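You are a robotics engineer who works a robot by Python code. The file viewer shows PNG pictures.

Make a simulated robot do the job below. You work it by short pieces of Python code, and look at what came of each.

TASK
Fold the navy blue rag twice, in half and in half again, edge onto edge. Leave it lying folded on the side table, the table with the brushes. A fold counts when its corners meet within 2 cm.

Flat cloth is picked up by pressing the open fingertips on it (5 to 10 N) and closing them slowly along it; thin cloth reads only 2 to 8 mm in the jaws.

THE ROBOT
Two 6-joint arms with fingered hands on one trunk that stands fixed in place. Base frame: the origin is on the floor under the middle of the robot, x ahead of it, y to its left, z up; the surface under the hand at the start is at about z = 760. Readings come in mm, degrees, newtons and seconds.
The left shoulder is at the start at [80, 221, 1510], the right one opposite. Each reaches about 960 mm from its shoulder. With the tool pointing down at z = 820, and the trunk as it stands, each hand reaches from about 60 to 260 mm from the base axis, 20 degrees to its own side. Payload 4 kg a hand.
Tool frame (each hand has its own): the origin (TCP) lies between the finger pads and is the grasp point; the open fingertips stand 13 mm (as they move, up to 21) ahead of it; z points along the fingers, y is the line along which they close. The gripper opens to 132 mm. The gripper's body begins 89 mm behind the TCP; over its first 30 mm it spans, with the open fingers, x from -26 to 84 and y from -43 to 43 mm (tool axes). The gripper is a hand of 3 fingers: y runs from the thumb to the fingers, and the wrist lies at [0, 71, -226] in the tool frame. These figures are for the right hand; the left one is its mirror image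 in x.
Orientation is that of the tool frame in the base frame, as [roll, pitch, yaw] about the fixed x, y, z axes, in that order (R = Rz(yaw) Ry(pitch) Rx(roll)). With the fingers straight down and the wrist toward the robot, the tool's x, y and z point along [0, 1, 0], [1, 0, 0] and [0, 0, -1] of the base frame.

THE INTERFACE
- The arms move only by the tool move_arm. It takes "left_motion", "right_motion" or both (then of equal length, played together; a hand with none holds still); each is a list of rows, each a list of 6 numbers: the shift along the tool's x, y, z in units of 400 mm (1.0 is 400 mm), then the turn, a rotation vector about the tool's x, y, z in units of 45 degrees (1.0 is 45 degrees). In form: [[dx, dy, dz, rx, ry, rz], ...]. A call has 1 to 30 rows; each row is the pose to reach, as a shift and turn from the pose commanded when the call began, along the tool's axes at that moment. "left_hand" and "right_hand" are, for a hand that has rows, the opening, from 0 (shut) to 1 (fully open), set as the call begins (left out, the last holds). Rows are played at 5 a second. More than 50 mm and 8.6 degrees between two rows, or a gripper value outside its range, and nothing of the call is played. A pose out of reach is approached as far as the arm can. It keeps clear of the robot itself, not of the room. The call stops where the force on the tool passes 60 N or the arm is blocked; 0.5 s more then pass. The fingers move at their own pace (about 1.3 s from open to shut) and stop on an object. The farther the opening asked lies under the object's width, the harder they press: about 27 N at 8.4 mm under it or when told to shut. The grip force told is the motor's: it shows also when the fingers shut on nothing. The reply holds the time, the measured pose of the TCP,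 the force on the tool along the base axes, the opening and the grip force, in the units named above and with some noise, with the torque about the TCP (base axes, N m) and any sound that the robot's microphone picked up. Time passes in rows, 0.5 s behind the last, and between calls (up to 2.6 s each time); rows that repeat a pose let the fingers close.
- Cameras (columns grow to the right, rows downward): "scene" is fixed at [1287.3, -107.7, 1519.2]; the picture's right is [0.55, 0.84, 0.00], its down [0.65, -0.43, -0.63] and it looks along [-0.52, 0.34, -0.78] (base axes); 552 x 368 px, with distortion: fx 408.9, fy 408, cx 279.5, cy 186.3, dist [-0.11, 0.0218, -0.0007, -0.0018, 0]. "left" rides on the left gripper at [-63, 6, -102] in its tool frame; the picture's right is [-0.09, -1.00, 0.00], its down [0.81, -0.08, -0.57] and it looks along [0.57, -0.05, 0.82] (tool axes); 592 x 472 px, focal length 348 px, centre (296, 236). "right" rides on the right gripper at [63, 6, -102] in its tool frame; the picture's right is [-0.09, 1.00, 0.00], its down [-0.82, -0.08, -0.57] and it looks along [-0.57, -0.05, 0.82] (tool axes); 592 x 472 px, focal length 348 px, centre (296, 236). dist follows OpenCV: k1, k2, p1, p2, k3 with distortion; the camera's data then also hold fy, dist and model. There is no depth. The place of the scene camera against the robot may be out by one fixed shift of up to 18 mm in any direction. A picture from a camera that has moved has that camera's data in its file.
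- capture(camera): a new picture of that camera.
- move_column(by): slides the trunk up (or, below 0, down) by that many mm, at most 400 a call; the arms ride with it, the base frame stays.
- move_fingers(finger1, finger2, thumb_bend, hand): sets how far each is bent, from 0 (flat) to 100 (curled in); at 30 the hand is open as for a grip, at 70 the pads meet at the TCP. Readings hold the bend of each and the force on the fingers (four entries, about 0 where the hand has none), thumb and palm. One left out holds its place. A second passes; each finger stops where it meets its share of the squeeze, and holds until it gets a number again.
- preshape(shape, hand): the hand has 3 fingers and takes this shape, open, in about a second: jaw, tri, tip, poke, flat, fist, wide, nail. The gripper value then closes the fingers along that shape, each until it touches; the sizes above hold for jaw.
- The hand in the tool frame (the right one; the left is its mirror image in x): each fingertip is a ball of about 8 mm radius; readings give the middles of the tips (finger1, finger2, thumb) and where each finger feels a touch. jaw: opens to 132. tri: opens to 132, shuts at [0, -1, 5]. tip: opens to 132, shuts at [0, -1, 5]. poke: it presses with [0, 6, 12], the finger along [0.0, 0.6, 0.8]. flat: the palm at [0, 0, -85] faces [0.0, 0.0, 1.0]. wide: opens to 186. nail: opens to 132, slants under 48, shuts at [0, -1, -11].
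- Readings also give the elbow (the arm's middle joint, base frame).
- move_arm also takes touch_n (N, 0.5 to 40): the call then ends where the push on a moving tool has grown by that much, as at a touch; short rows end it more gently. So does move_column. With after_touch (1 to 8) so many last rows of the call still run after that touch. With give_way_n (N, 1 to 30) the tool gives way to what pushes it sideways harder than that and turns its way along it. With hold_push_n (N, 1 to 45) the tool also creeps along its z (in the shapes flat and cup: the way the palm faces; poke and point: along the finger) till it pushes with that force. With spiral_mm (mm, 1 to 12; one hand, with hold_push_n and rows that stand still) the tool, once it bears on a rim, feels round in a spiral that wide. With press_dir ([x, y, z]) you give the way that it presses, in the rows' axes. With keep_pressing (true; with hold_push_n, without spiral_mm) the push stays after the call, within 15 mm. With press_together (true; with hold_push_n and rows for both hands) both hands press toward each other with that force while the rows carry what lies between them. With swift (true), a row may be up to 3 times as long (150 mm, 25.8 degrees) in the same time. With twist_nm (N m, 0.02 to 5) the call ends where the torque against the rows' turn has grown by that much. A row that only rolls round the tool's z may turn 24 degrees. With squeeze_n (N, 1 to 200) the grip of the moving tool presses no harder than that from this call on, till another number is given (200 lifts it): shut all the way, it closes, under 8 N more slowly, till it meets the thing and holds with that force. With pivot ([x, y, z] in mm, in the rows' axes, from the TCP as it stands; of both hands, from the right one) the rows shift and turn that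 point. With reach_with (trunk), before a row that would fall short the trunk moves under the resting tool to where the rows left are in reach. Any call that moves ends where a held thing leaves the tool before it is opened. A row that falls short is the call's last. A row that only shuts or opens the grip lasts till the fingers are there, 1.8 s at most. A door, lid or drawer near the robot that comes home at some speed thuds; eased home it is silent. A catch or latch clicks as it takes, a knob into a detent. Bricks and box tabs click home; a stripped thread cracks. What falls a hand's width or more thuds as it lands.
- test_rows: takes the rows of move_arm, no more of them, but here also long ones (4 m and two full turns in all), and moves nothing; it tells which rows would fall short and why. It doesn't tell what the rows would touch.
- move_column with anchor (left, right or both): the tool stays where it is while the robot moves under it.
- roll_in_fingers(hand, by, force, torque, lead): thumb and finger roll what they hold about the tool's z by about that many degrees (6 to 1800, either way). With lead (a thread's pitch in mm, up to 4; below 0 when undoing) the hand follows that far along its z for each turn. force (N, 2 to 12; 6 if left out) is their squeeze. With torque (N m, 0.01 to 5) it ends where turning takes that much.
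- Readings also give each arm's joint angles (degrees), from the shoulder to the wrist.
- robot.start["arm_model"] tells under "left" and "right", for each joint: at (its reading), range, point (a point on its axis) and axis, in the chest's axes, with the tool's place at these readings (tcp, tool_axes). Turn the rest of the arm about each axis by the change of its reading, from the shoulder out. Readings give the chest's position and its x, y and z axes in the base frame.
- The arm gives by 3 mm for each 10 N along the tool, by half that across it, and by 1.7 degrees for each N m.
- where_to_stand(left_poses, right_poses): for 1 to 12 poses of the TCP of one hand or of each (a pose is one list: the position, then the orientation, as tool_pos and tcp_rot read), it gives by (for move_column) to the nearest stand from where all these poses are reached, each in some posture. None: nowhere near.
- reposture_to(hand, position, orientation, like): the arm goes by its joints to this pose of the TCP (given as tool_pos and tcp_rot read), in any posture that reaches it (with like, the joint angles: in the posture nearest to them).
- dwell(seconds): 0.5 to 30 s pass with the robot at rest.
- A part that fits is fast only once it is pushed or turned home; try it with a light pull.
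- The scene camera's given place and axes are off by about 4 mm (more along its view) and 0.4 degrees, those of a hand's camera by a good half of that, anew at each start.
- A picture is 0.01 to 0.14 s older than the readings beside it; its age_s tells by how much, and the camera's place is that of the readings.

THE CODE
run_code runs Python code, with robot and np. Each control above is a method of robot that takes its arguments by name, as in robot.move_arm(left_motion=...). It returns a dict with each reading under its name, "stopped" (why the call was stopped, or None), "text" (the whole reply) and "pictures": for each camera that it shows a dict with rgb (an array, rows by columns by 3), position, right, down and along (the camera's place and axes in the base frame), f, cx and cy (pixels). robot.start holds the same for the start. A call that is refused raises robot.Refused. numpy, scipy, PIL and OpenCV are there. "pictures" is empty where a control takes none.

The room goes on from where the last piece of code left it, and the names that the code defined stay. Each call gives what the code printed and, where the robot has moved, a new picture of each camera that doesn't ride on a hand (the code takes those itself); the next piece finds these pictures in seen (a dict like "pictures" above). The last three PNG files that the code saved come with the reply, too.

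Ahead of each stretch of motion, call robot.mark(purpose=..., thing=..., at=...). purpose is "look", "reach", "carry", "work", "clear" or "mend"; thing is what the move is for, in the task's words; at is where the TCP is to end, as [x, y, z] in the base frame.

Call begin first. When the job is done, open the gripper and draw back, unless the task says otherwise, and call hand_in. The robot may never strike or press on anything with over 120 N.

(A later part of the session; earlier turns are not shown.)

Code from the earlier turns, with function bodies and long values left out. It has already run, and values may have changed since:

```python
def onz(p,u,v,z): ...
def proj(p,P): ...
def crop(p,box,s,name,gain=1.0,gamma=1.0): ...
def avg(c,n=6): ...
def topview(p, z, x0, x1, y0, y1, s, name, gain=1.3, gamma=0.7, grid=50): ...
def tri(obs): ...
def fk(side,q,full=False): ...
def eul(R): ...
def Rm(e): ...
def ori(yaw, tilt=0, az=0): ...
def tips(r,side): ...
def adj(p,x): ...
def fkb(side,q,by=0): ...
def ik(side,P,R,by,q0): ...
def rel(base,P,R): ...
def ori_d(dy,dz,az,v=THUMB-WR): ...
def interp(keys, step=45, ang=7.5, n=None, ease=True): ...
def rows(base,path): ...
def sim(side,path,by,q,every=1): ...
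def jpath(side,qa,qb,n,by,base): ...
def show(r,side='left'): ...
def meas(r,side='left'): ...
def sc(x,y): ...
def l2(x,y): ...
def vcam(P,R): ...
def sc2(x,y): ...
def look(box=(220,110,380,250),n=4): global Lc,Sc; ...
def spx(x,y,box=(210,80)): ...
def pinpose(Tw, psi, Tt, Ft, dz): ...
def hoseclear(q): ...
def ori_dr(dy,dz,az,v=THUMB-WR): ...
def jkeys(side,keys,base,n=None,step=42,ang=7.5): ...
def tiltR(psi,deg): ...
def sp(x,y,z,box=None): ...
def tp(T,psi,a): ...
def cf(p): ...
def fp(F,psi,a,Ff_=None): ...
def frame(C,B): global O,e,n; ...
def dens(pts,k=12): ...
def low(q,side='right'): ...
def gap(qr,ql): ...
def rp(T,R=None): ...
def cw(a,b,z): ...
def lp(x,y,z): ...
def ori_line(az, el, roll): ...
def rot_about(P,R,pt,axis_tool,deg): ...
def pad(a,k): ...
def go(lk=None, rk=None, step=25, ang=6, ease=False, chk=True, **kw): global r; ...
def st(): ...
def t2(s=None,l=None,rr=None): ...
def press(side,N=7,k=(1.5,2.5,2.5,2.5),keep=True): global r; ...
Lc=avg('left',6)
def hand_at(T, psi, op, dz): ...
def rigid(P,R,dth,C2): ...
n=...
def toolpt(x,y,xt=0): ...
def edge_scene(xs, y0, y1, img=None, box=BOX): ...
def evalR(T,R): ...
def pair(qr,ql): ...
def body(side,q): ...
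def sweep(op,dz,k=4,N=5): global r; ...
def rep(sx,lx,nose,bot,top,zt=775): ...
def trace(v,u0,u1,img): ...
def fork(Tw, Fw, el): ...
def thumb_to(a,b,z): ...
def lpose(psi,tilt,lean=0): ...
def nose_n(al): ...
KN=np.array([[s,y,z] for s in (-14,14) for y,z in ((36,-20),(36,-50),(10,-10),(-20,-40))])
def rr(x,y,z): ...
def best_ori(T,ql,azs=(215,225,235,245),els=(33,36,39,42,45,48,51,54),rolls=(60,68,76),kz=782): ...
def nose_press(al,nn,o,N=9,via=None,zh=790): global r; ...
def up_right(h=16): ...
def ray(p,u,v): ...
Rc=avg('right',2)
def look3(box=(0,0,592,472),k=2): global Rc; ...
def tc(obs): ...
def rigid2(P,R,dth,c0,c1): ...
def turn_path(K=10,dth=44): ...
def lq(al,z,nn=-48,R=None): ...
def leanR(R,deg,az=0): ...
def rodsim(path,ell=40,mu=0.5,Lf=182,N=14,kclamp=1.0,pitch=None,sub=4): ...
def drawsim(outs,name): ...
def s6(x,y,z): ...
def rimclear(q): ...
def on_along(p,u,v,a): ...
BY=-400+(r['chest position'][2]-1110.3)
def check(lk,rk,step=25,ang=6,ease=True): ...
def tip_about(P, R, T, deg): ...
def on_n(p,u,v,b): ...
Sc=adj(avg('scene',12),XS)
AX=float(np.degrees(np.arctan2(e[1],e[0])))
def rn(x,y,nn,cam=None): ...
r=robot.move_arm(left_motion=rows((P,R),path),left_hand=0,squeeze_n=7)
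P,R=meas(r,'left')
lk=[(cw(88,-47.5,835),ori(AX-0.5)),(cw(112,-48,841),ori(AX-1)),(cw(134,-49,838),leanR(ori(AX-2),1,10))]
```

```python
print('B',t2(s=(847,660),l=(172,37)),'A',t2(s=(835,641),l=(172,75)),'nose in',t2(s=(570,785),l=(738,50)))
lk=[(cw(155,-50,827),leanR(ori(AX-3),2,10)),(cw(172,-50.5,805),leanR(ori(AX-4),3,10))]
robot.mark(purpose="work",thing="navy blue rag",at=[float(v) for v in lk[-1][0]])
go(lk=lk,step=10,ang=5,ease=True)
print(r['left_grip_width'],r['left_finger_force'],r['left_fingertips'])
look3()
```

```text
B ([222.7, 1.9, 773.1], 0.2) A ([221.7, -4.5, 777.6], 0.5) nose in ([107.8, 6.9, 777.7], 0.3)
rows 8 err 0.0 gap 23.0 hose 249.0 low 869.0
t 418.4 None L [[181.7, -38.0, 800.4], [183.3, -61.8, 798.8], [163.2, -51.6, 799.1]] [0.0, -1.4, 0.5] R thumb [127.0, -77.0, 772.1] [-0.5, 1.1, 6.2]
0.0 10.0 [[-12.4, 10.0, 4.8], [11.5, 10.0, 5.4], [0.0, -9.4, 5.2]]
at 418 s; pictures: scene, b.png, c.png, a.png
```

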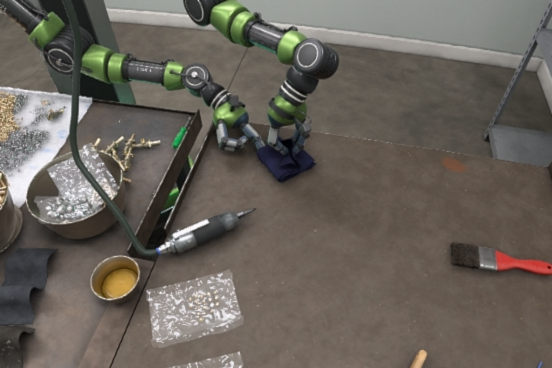

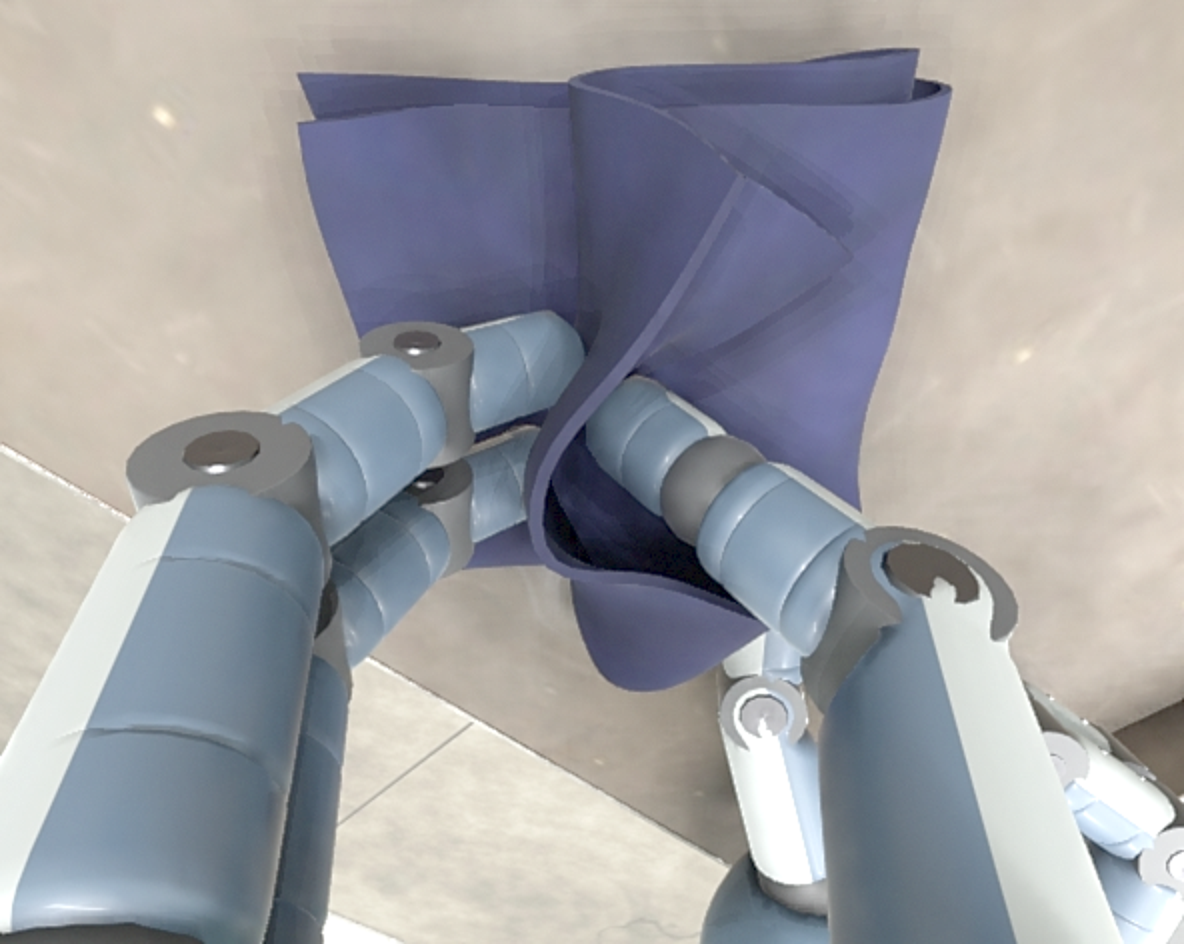

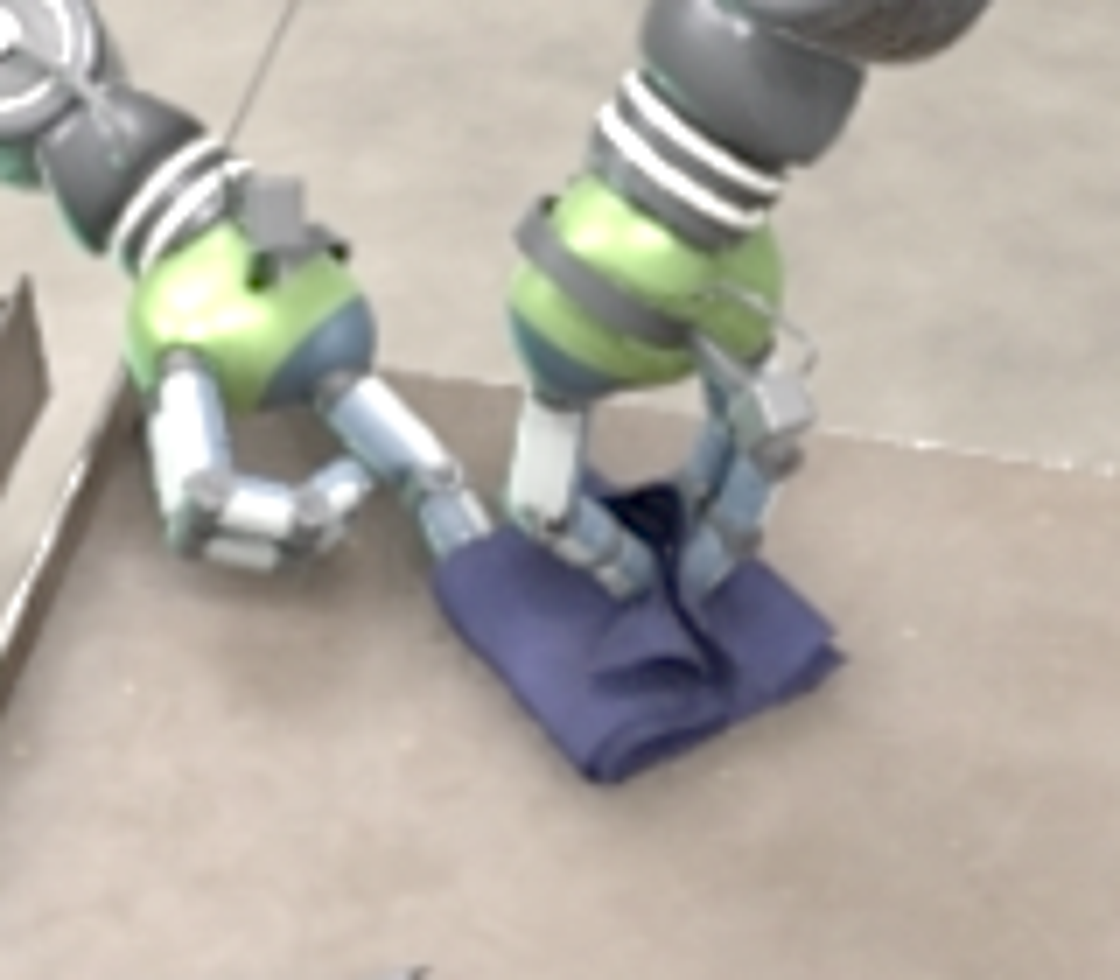

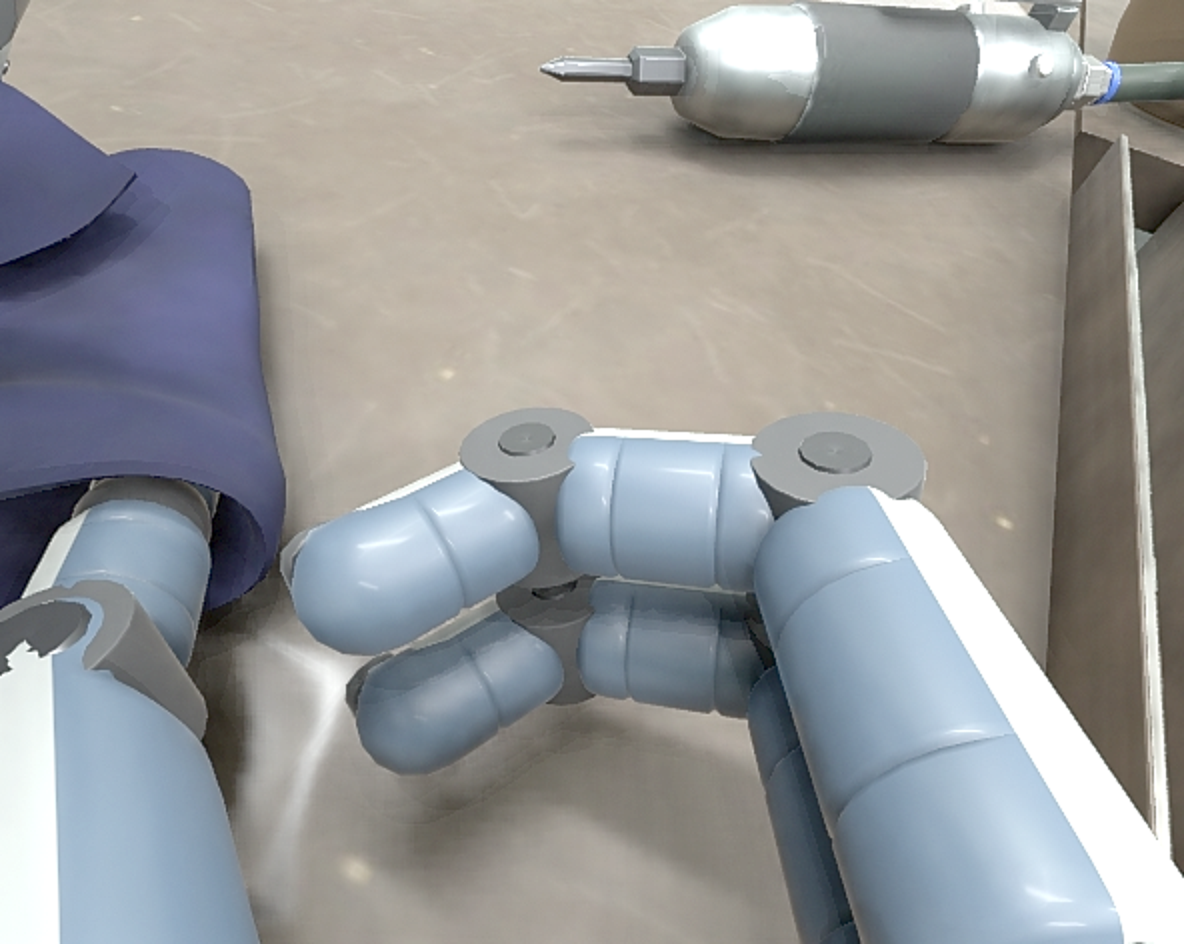

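```python
print('B',t2(s=(847,658),l=(298,73)),'A',t2(s=(835,637),l=(298,123)))
print('outer nose',t2(s=(590,770),l=(950,90)),'inner nose',t2(s=(612,775),l=(918,50)))
print('turn',t2(s=(735,695),l=(570,85)))
print('C',t2(l=(852,255),rr=(136,176)),t2(l=(852,255),s=(592,688)))
print('D', t2(l=(745,178),s=(655,668)))
print('hem base',[lp(*p,770).tolist() for p in [(470,568),(545,566)]], 'end',[lp(*p,772).tolist() for p in [(330,250),(360,335)]])
print('hem nose',[rr(*p,z).tolist() for p,z in [((285,500),780),((270,570),772),((215,610),766)]])
print('nose',[lp(*p,775).tolist() for p in [(915,240),(880,370),(858,480)]])
crop(Lc,(130,10,490,200),3,'b.png',1.7,0.55)
crop(Sc,(250,120,325,190),14,'c.png',1.7,0.55)
```

```text
B ([223.1, 0.3, 772.0], 0.4) A ([222.8, -6.9, 776.4], 0.1)
outer nose ([115.8, 2.8, 778.2], 2.3) inner nose ([121.8, 7.9, 776.8], 2.0)
turn ([176.4, 0.3, 778.6], 0.5)
C ([131.8, -21.8, 795.9], 1.4) ([129.9, -20.7, 789.7], 2.6)
D ([149.8, -9.7, 797.7], 0.6)
hem base [[201.3, -110.3, 770.0], [182.0, -108.9, 770.0]] end [[222.6, -29.5, 772.0], [219.4, -46.7, 772.0]]
hem nose [[110.3, -94.1, 780.0], [114.4, -102.4, 772.0], [124.3, -104.9, 766.0]]
nose [[111.9, -23.6, 775.0], [111.9, -49.8, 775.0], [110.2, -76.8, 775.0]]
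at 418 s; pictures: b.png, c.png
```

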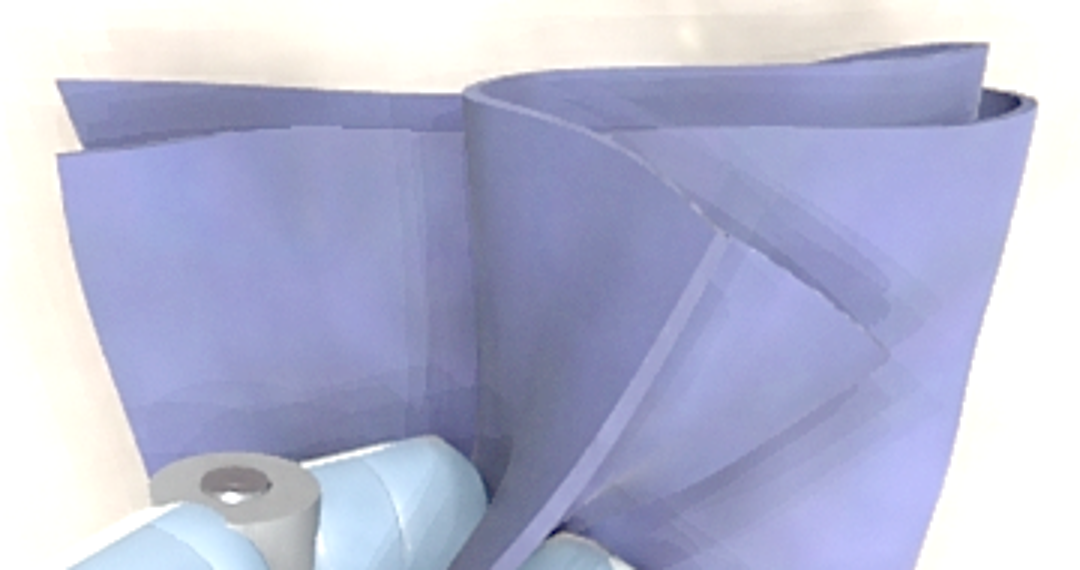

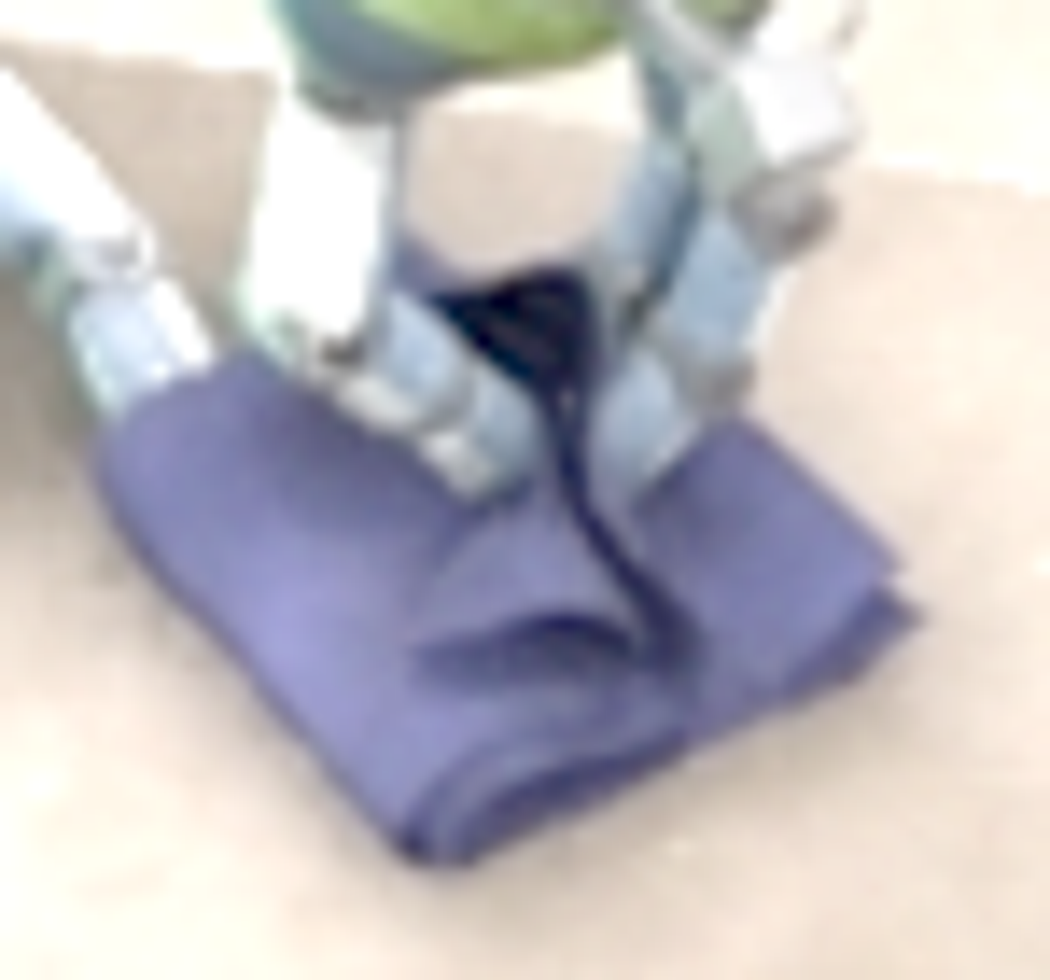

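```python
RL=leanR(ori(AX-4),3,10)
lk=[(cw(174.5,-50.5,796),RL),(cw(176,-50.5,788),RL)]
robot.mark(purpose="work",thing="navy blue rag",at=[float(v) for v in cw(176,-50.5,784)])
go(lk=lk,step=7,ang=5,ease=True)
press('left',4.5,k=(1.5,3,3.5,3.5),keep=True)
look3()
```

```text
rows 5 err 0.0 gap 15.0 hose 249.0 low 869.0
t 419.8 None L [[184.4, -37.2, 781.2], [186.8, -60.3, 780.6], [166.6, -50.4, 781.2]] [-0.6, -2.1, 2.2] R thumb [127.0, -77.0, 772.1] [1.3, 1.0, 6.3]
t 420.8 None L [[185.6, -36.8, 780.9], [188.0, -59.9, 780.3], [167.8, -49.9, 780.9]] [-0.8, -2.5, 4.2] R thumb [127.0, -77.0, 772.1] [1.9, 0.7, 5.8]
at 421 s; pictures: scene, b.png, c.png, a.png
```

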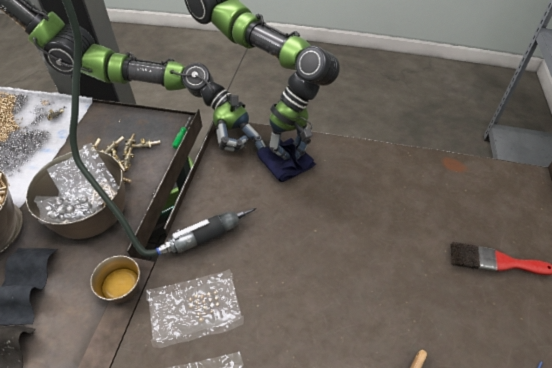

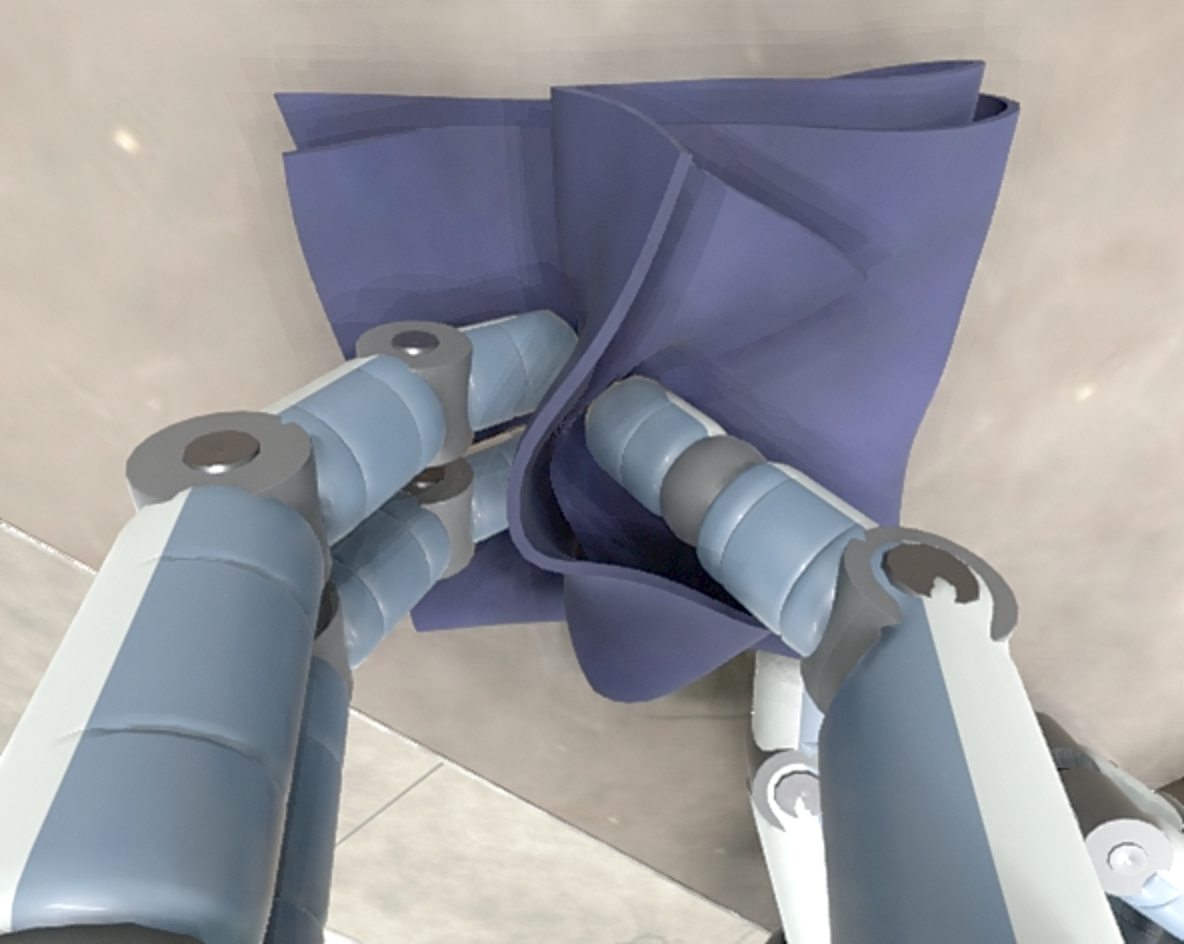

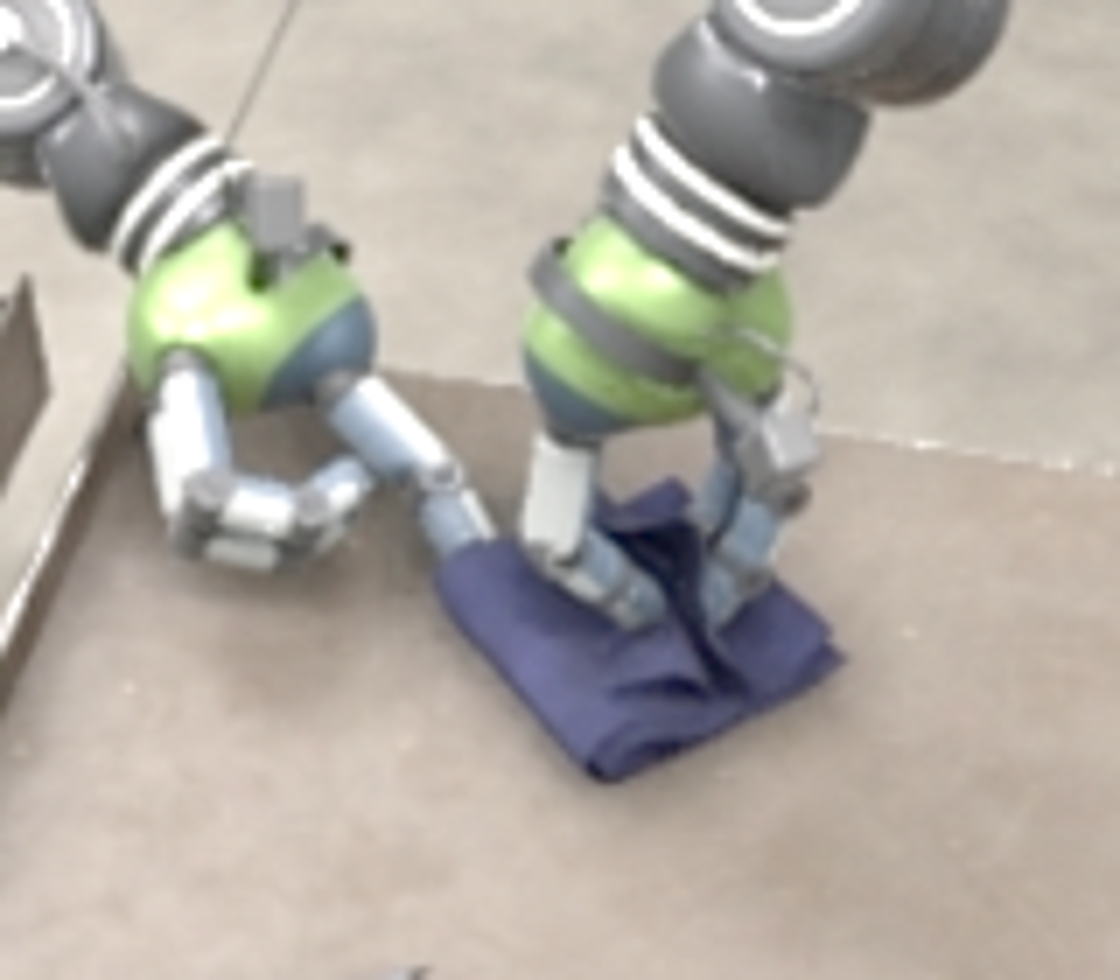

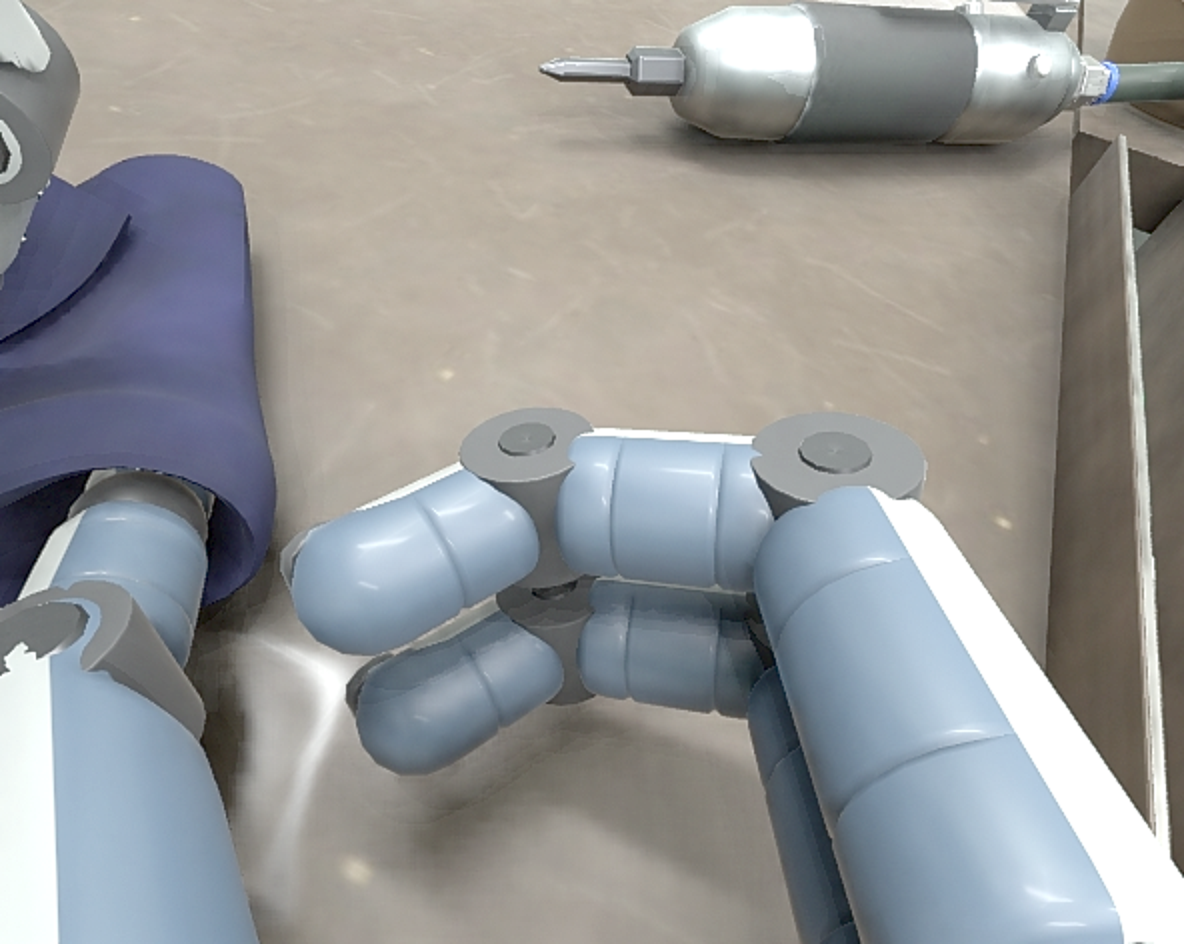

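```python
P,R=meas(r,'right'); T=tips(r,'right')[2]
rk=[(P+[0,0,2.5]-4*n,R),(P+[0,0,5]-25*n,R),(P+[0,0,10]-48*n,R)]
_=check(None,rk,step=12)
ql=np.array(r['left_joint angles']); qr0=np.array(r['right_joint angles'])
for al,nn in [(124,-95),(124,-70),(125,-50),(127,-30),(129,-8)]:
    res=[]
    for az in (195,205,215,225,235):
        for el in (25,32,40,48):
            for roll in (60,75,92,110):
                P_,R_=rp(cw(al,nn,779),ori_line(az,el,roll))
                q,er=ik('right',P_,R_,BY,qr0)
                if er<1:
                    kn=(P_+KN@R_.T)[:,2].min()
                    res.append((min(gap(q,ql),rimclear(q)-5,hoseclear(q)[0]-15,kn-772),az,el,roll,gap(q,ql),rimclear(q),round(kn)))
    res.sort(reverse=True); print(al,nn,[tuple(round(v) for v in x) for x in res[:6]])
```

```text
[177.0, -50.0, 786.0] [128.0, -80.0, 774.0] 0.0 0.0 (14, 'thumb') low 870 rim 27 hose 248 kn 785
[177.0, -50.0, 786.0] [128.0, -86.0, 776.0] 0.0 0.0 (19, 'thumb') low 868 rim 27 hose 252 kn 787
[177.0, -50.0, 786.0] [128.0, -96.0, 776.0] 0.0 0.0 (28, 'thumb') low 865 rim 26 hose 258 kn 788
[177.0, -50.0, 786.0] [128.0, -106.0, 778.0] 0.0 0.0 (37, 'thumb') low 862 rim 26 hose 264 kn 789
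[177.0, -50.0, 786.0] [128.0, -115.0, 780.0] 0.0 0.0 (46, 'thumb') low 859 rim 24 hose 270 kn 791
[177.0, -50.0, 786.0] [128.0, -122.0, 781.0] 0.0 0.0 (52, 'thumb') low 858 rim 22 hose 274 kn 793
[177.0, -50.0, 786.0] [128.0, -125.0, 782.0] 0.0 0.0 (55, 'thumb') low 857 rim 21 hose 276 kn 793
124 -95 [(24, 235, 48, 110, 24, 79, 825), (24, 235, 48, 92, 24, 79, 814), (24, 235, 48, 75, 24, 78, 801), (24, 235, 40, 110, 24, 61, 818), (24, 235, 40, 92, 24, 60, 807), (24, 235, 32, 110, 24, 42, 810)]
124 -70 [(4, 235, 48, 110, 4, 91, 825), (4, 235, 48, 92, 4, 90, 814), (4, 235, 48, 75, 4, 89, 801), (4, 235, 48, 60, 4, 88, 792), (4, 235, 40, 110, 4, 72, 818), (4, 235, 40, 92, 4, 71, 807)]
125 -50 [(-1, 235, 48, 110, -1, 101, 825), (-1, 235, 48, 92, -1, 100, 814), (-1, 235, 48, 75, -1, 100, 801), (-1, 235, 48, 60, -1, 99, 792), (-1, 235, 40, 110, -1, 82, 818), (-1, 235, 40, 92, -1, 81, 807)]
127 -30 [(10, 235, 40, 110, 10, 92, 818), (10, 235, 40, 92, 10, 93, 807), (10, 235, 32, 92, 10, 65, 799), (10, 235, 32, 75, 10, 67, 784), (10, 235, 25, 92, 10, 41, 793), (10, 225, 32, 110, 10, 63, 810)]
129 -8 [(19, 235, 32, 92, 19, 73, 799), (18, 235, 40, 110, 18, 99, 818), (16, 235, 40, 92, 16, 101, 807), (16, 225, 25, 92, 16, 47, 793), (15, 235, 40, 75, 15, 102, 793), (15, 225, 32, 110, 15, 70, 810)]
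at 421 s; pictures: none, as the robot has not moved
```

```python
P,R=meas(r,'right')
R2=ori_line(205,30,92); R3=ori_line(218,38,95)
rk=[(P+[0,0,2.5]-4*n,R),(P+[0,0,5]-25*n,R),(P+[0,0,11]-46*n,R),rp(cw(123,-126,800),R2),rp(cw(120,-114,814),R3)]
_=check(None,rk,step=14)
robot.mark(purpose="work",thing="navy blue rag",at=[float(v) for v in rk[-1][0]])
go(rk=rk,step=14,ang=6,ease=True)
look3()
```

```text
[177.0, -50.0, 786.0] [128.0, -81.0, 774.0] 0.0 0.0 (15, 'thumb') low 870 rim 27 hose 249 kn 786
[177.0, -50.0, 786.0] [128.0, -89.0, 776.0] 0.0 0.0 (22, 'thumb') low 867 rim 27 hose 254 kn 787
[177.0, -50.0, 786.0] [128.0, -101.0, 777.0] 0.0 0.0 (33, 'thumb') low 863 rim 26 hose 261 kn 788
[177.0, -50.0, 786.0] [128.0, -115.0, 780.0] 0.0 0.0 (46, 'thumb') low 859 rim 24 hose 270 kn 791
[177.0, -50.0, 786.0] [128.0, -124.0, 783.0] 0.0 0.0 (54, 'thumb') low 858 rim 23 hose 273 kn 795
[177.0, -50.0, 786.0] [127.0, -127.0, 788.0] 0.0 0.0 (57, 'thumb') low 855 rim 28 hose 261 kn 802
[177.0, -50.0, 786.0] [124.0, -126.0, 795.0] 0.0 0.0 (56, 'thumb') low 852 rim 37 hose 241 kn 812
[177.0, -50.0, 786.0] [123.0, -126.0, 801.0] 0.0 0.0 (54, 'thumb') low 851 rim 47 hose 221 kn 820
[177.0, -50.0, 786.0] [122.0, -124.0, 805.0] 0.0 0.0 (50, 'thumb') low 853 rim 56 hose 202 kn 828
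[177.0, -50.0, 786.0] [122.0, -120.0, 810.0] 0.0 0.0 (46, 'thumb') low 856 rim 66 hose 181 kn 835
[177.0, -50.0, 786.0] [120.0, -116.0, 813.0] 0.0 0.0 (42, 'thumb') low 860 rim 74 hose 166 kn 840
[177.0, -50.0, 786.0] [120.0, -114.0, 814.0] 0.0 0.0 (40, 'thumb') low 863 rim 77 hose 158 kn 843
rows 12 err 0.0 gap 10.0 hose 158.0 low 851.0
t 423.8 None L [[185.1, -36.6, 779.4], [187.4, -59.7, 778.8], [168.4, -49.8, 779.6]] [-0.8, -0.6, 4.6] R thumb [121.5, -114.6, 810.9] [0.4, 0.1, 0.3]
at 424 s; pictures: scene, b.png, c.png, a.png
```

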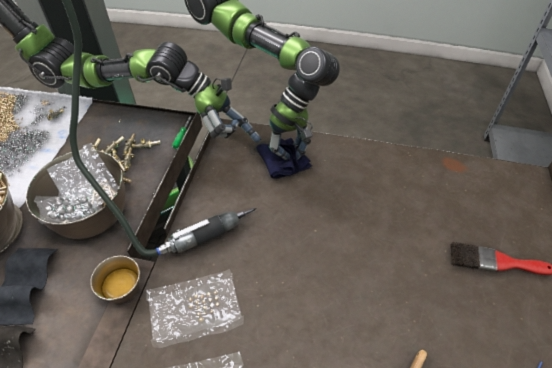

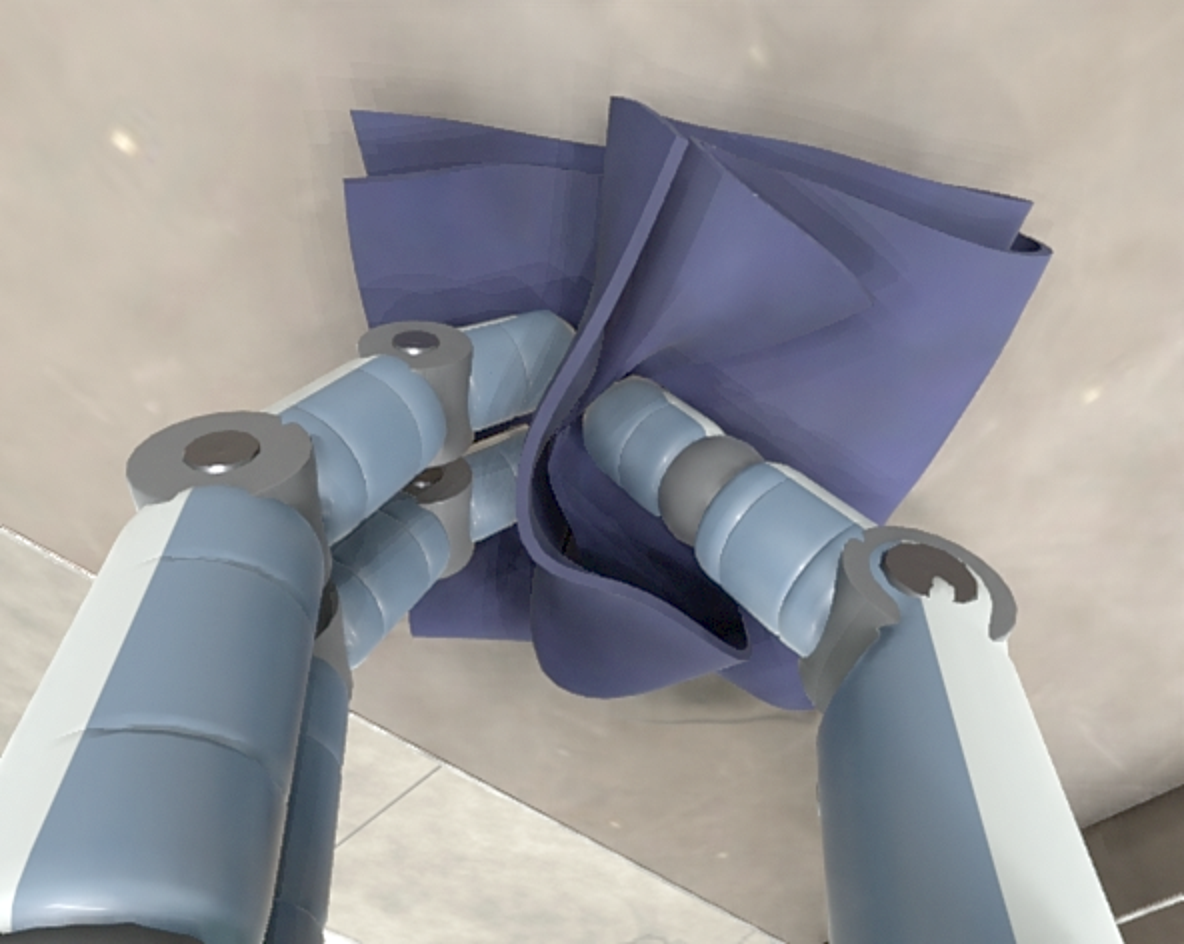

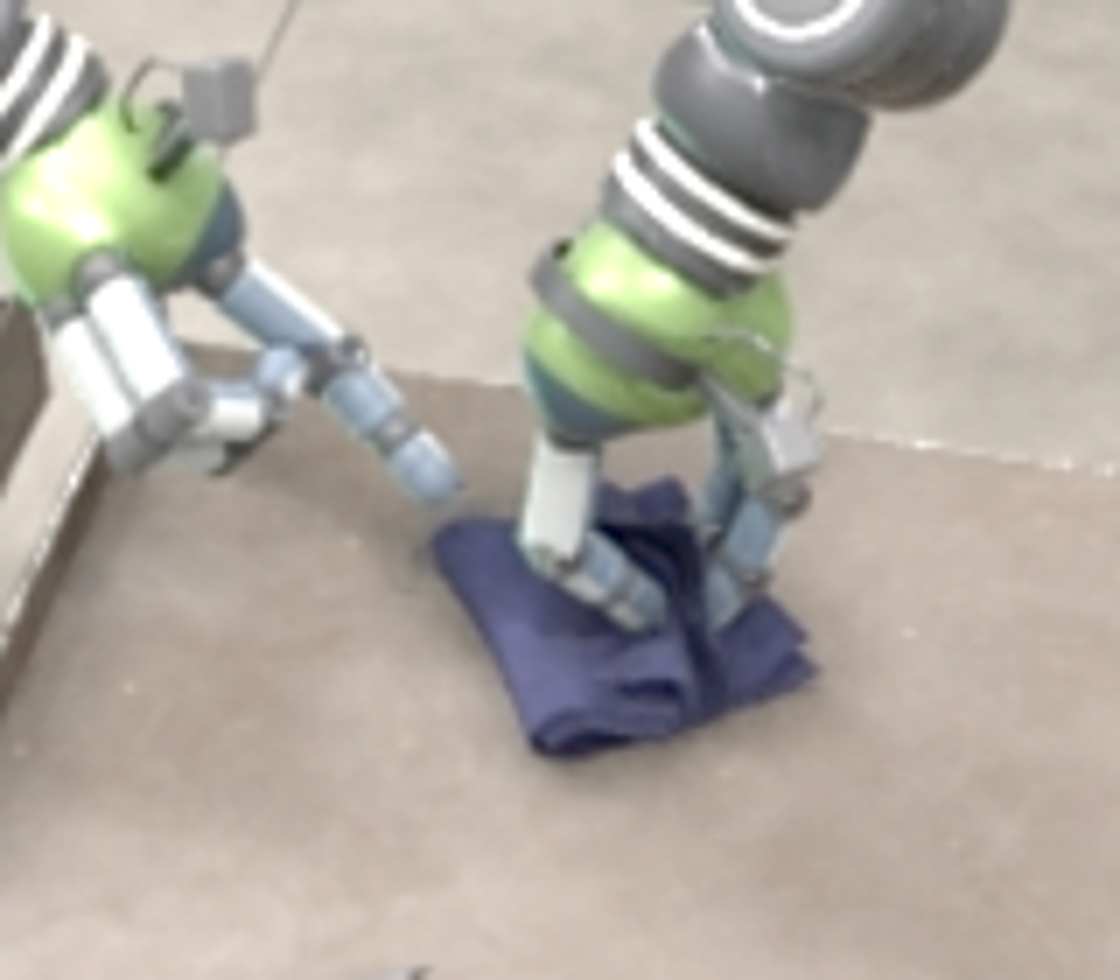

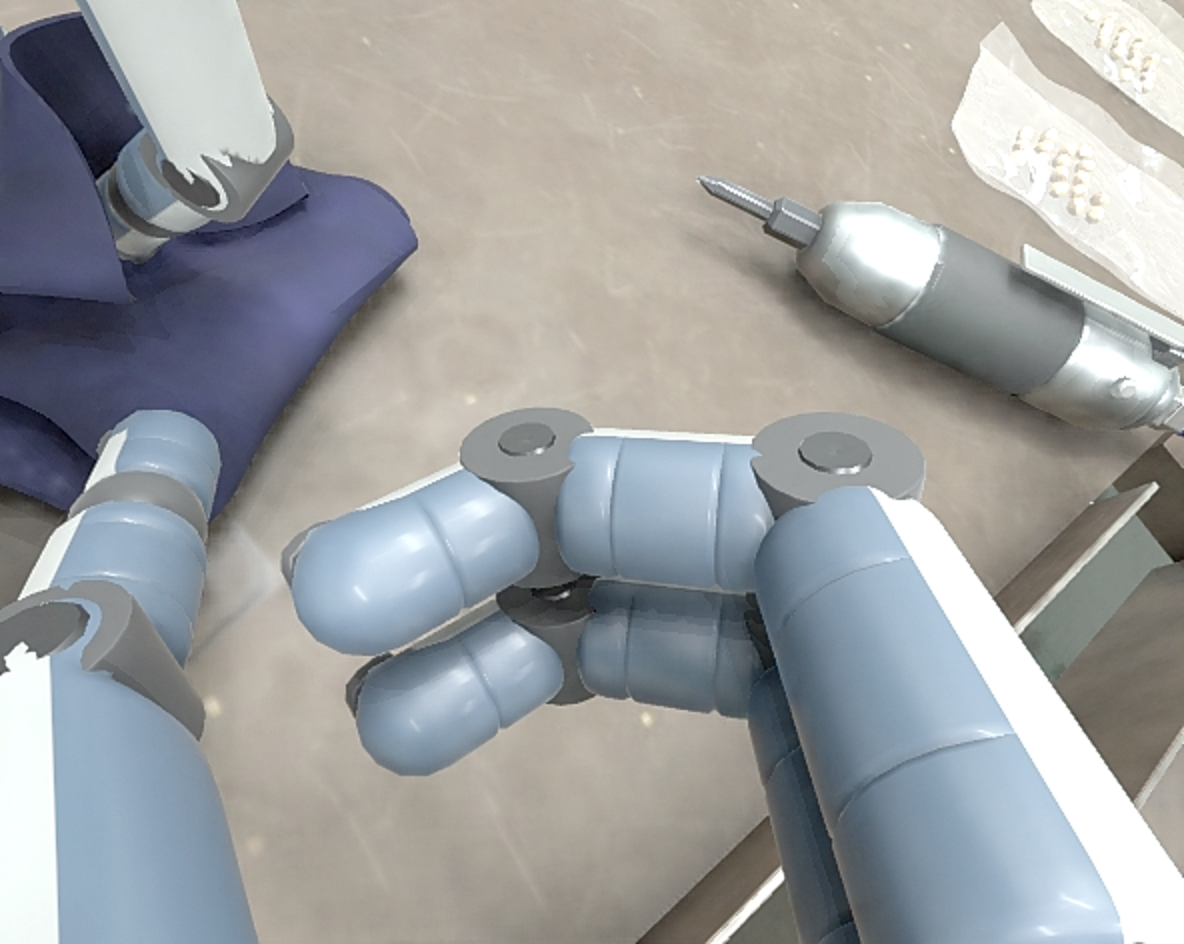

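```python
print('B',t2(s=(818,672),l=(352,110)),'A',t2(s=(808,637),l=(344,180)))
print('outer nose',t2(s=(532,742),l=(1050,250)), t2(l=(1050,250),rr=(410,222)),'inner nose',t2(s=(560,750),l=(1032,202)))
print('turn',t2(s=(712,712),l=(612,98)))
print('C',t2(l=(876,302),rr=(306,196)))
print('NR',t2(l=(748,655),rr=(133,301)))
print('NL',t2(s=(678,478),l=(412,636)))
print('hem nose',t2(s=(437,540),l=(805,708)))
print('nose',[rr(*p,772).tolist() for p in [(415,248),(340,325),(275,420),(215,515)]])
print('hem base',[rr(*p,768).tolist() for p in [(0,487),(65,510)]],[lp(*p,770).tolist() for p in [(412,636),(530,640)]])
crop(Lc,(150,30,550,380),3,'b.png',1.7,0.55)
crop(Sc,(250,120,325,190),14,'c.png',1.7,0.55)
crop(Rc,(0,0,240,290),4,'a.png',1.9,0.5)
```

```text
B ([214.3, -2.4, 767.4], 0.6) A ([214.3, -10.9, 777.3], 0.2)
outer nose ([105.7, -17.6, 777.8], 1.7) ([110.1, -18.0, 784.9], 1.1) inner nose ([111.8, -9.9, 778.3], 2.2)
turn ([172.0, -1.2, 770.0], 2.6)
C ([135.4, -25.8, 787.2], 1.7)
NR ([148.0, -83.2, 803.1], 0.2)
NL ([212.3, -97.0, 784.7], 1.3)
hem nose ([124.5, -121.0, 778.5], 3.8)
nose [[109.1, -16.2, 772.0], [117.6, -50.9, 772.0], [120.6, -83.9, 772.0], [122.3, -111.5, 772.0]]
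hem base [[165.4, -119.8, 768.0], [151.7, -120.2, 768.0]] [[218.3, -113.7, 770.0], [190.1, -114.4, 770.0]]
at 424 s; pictures: b.png, c.png, a.png
```

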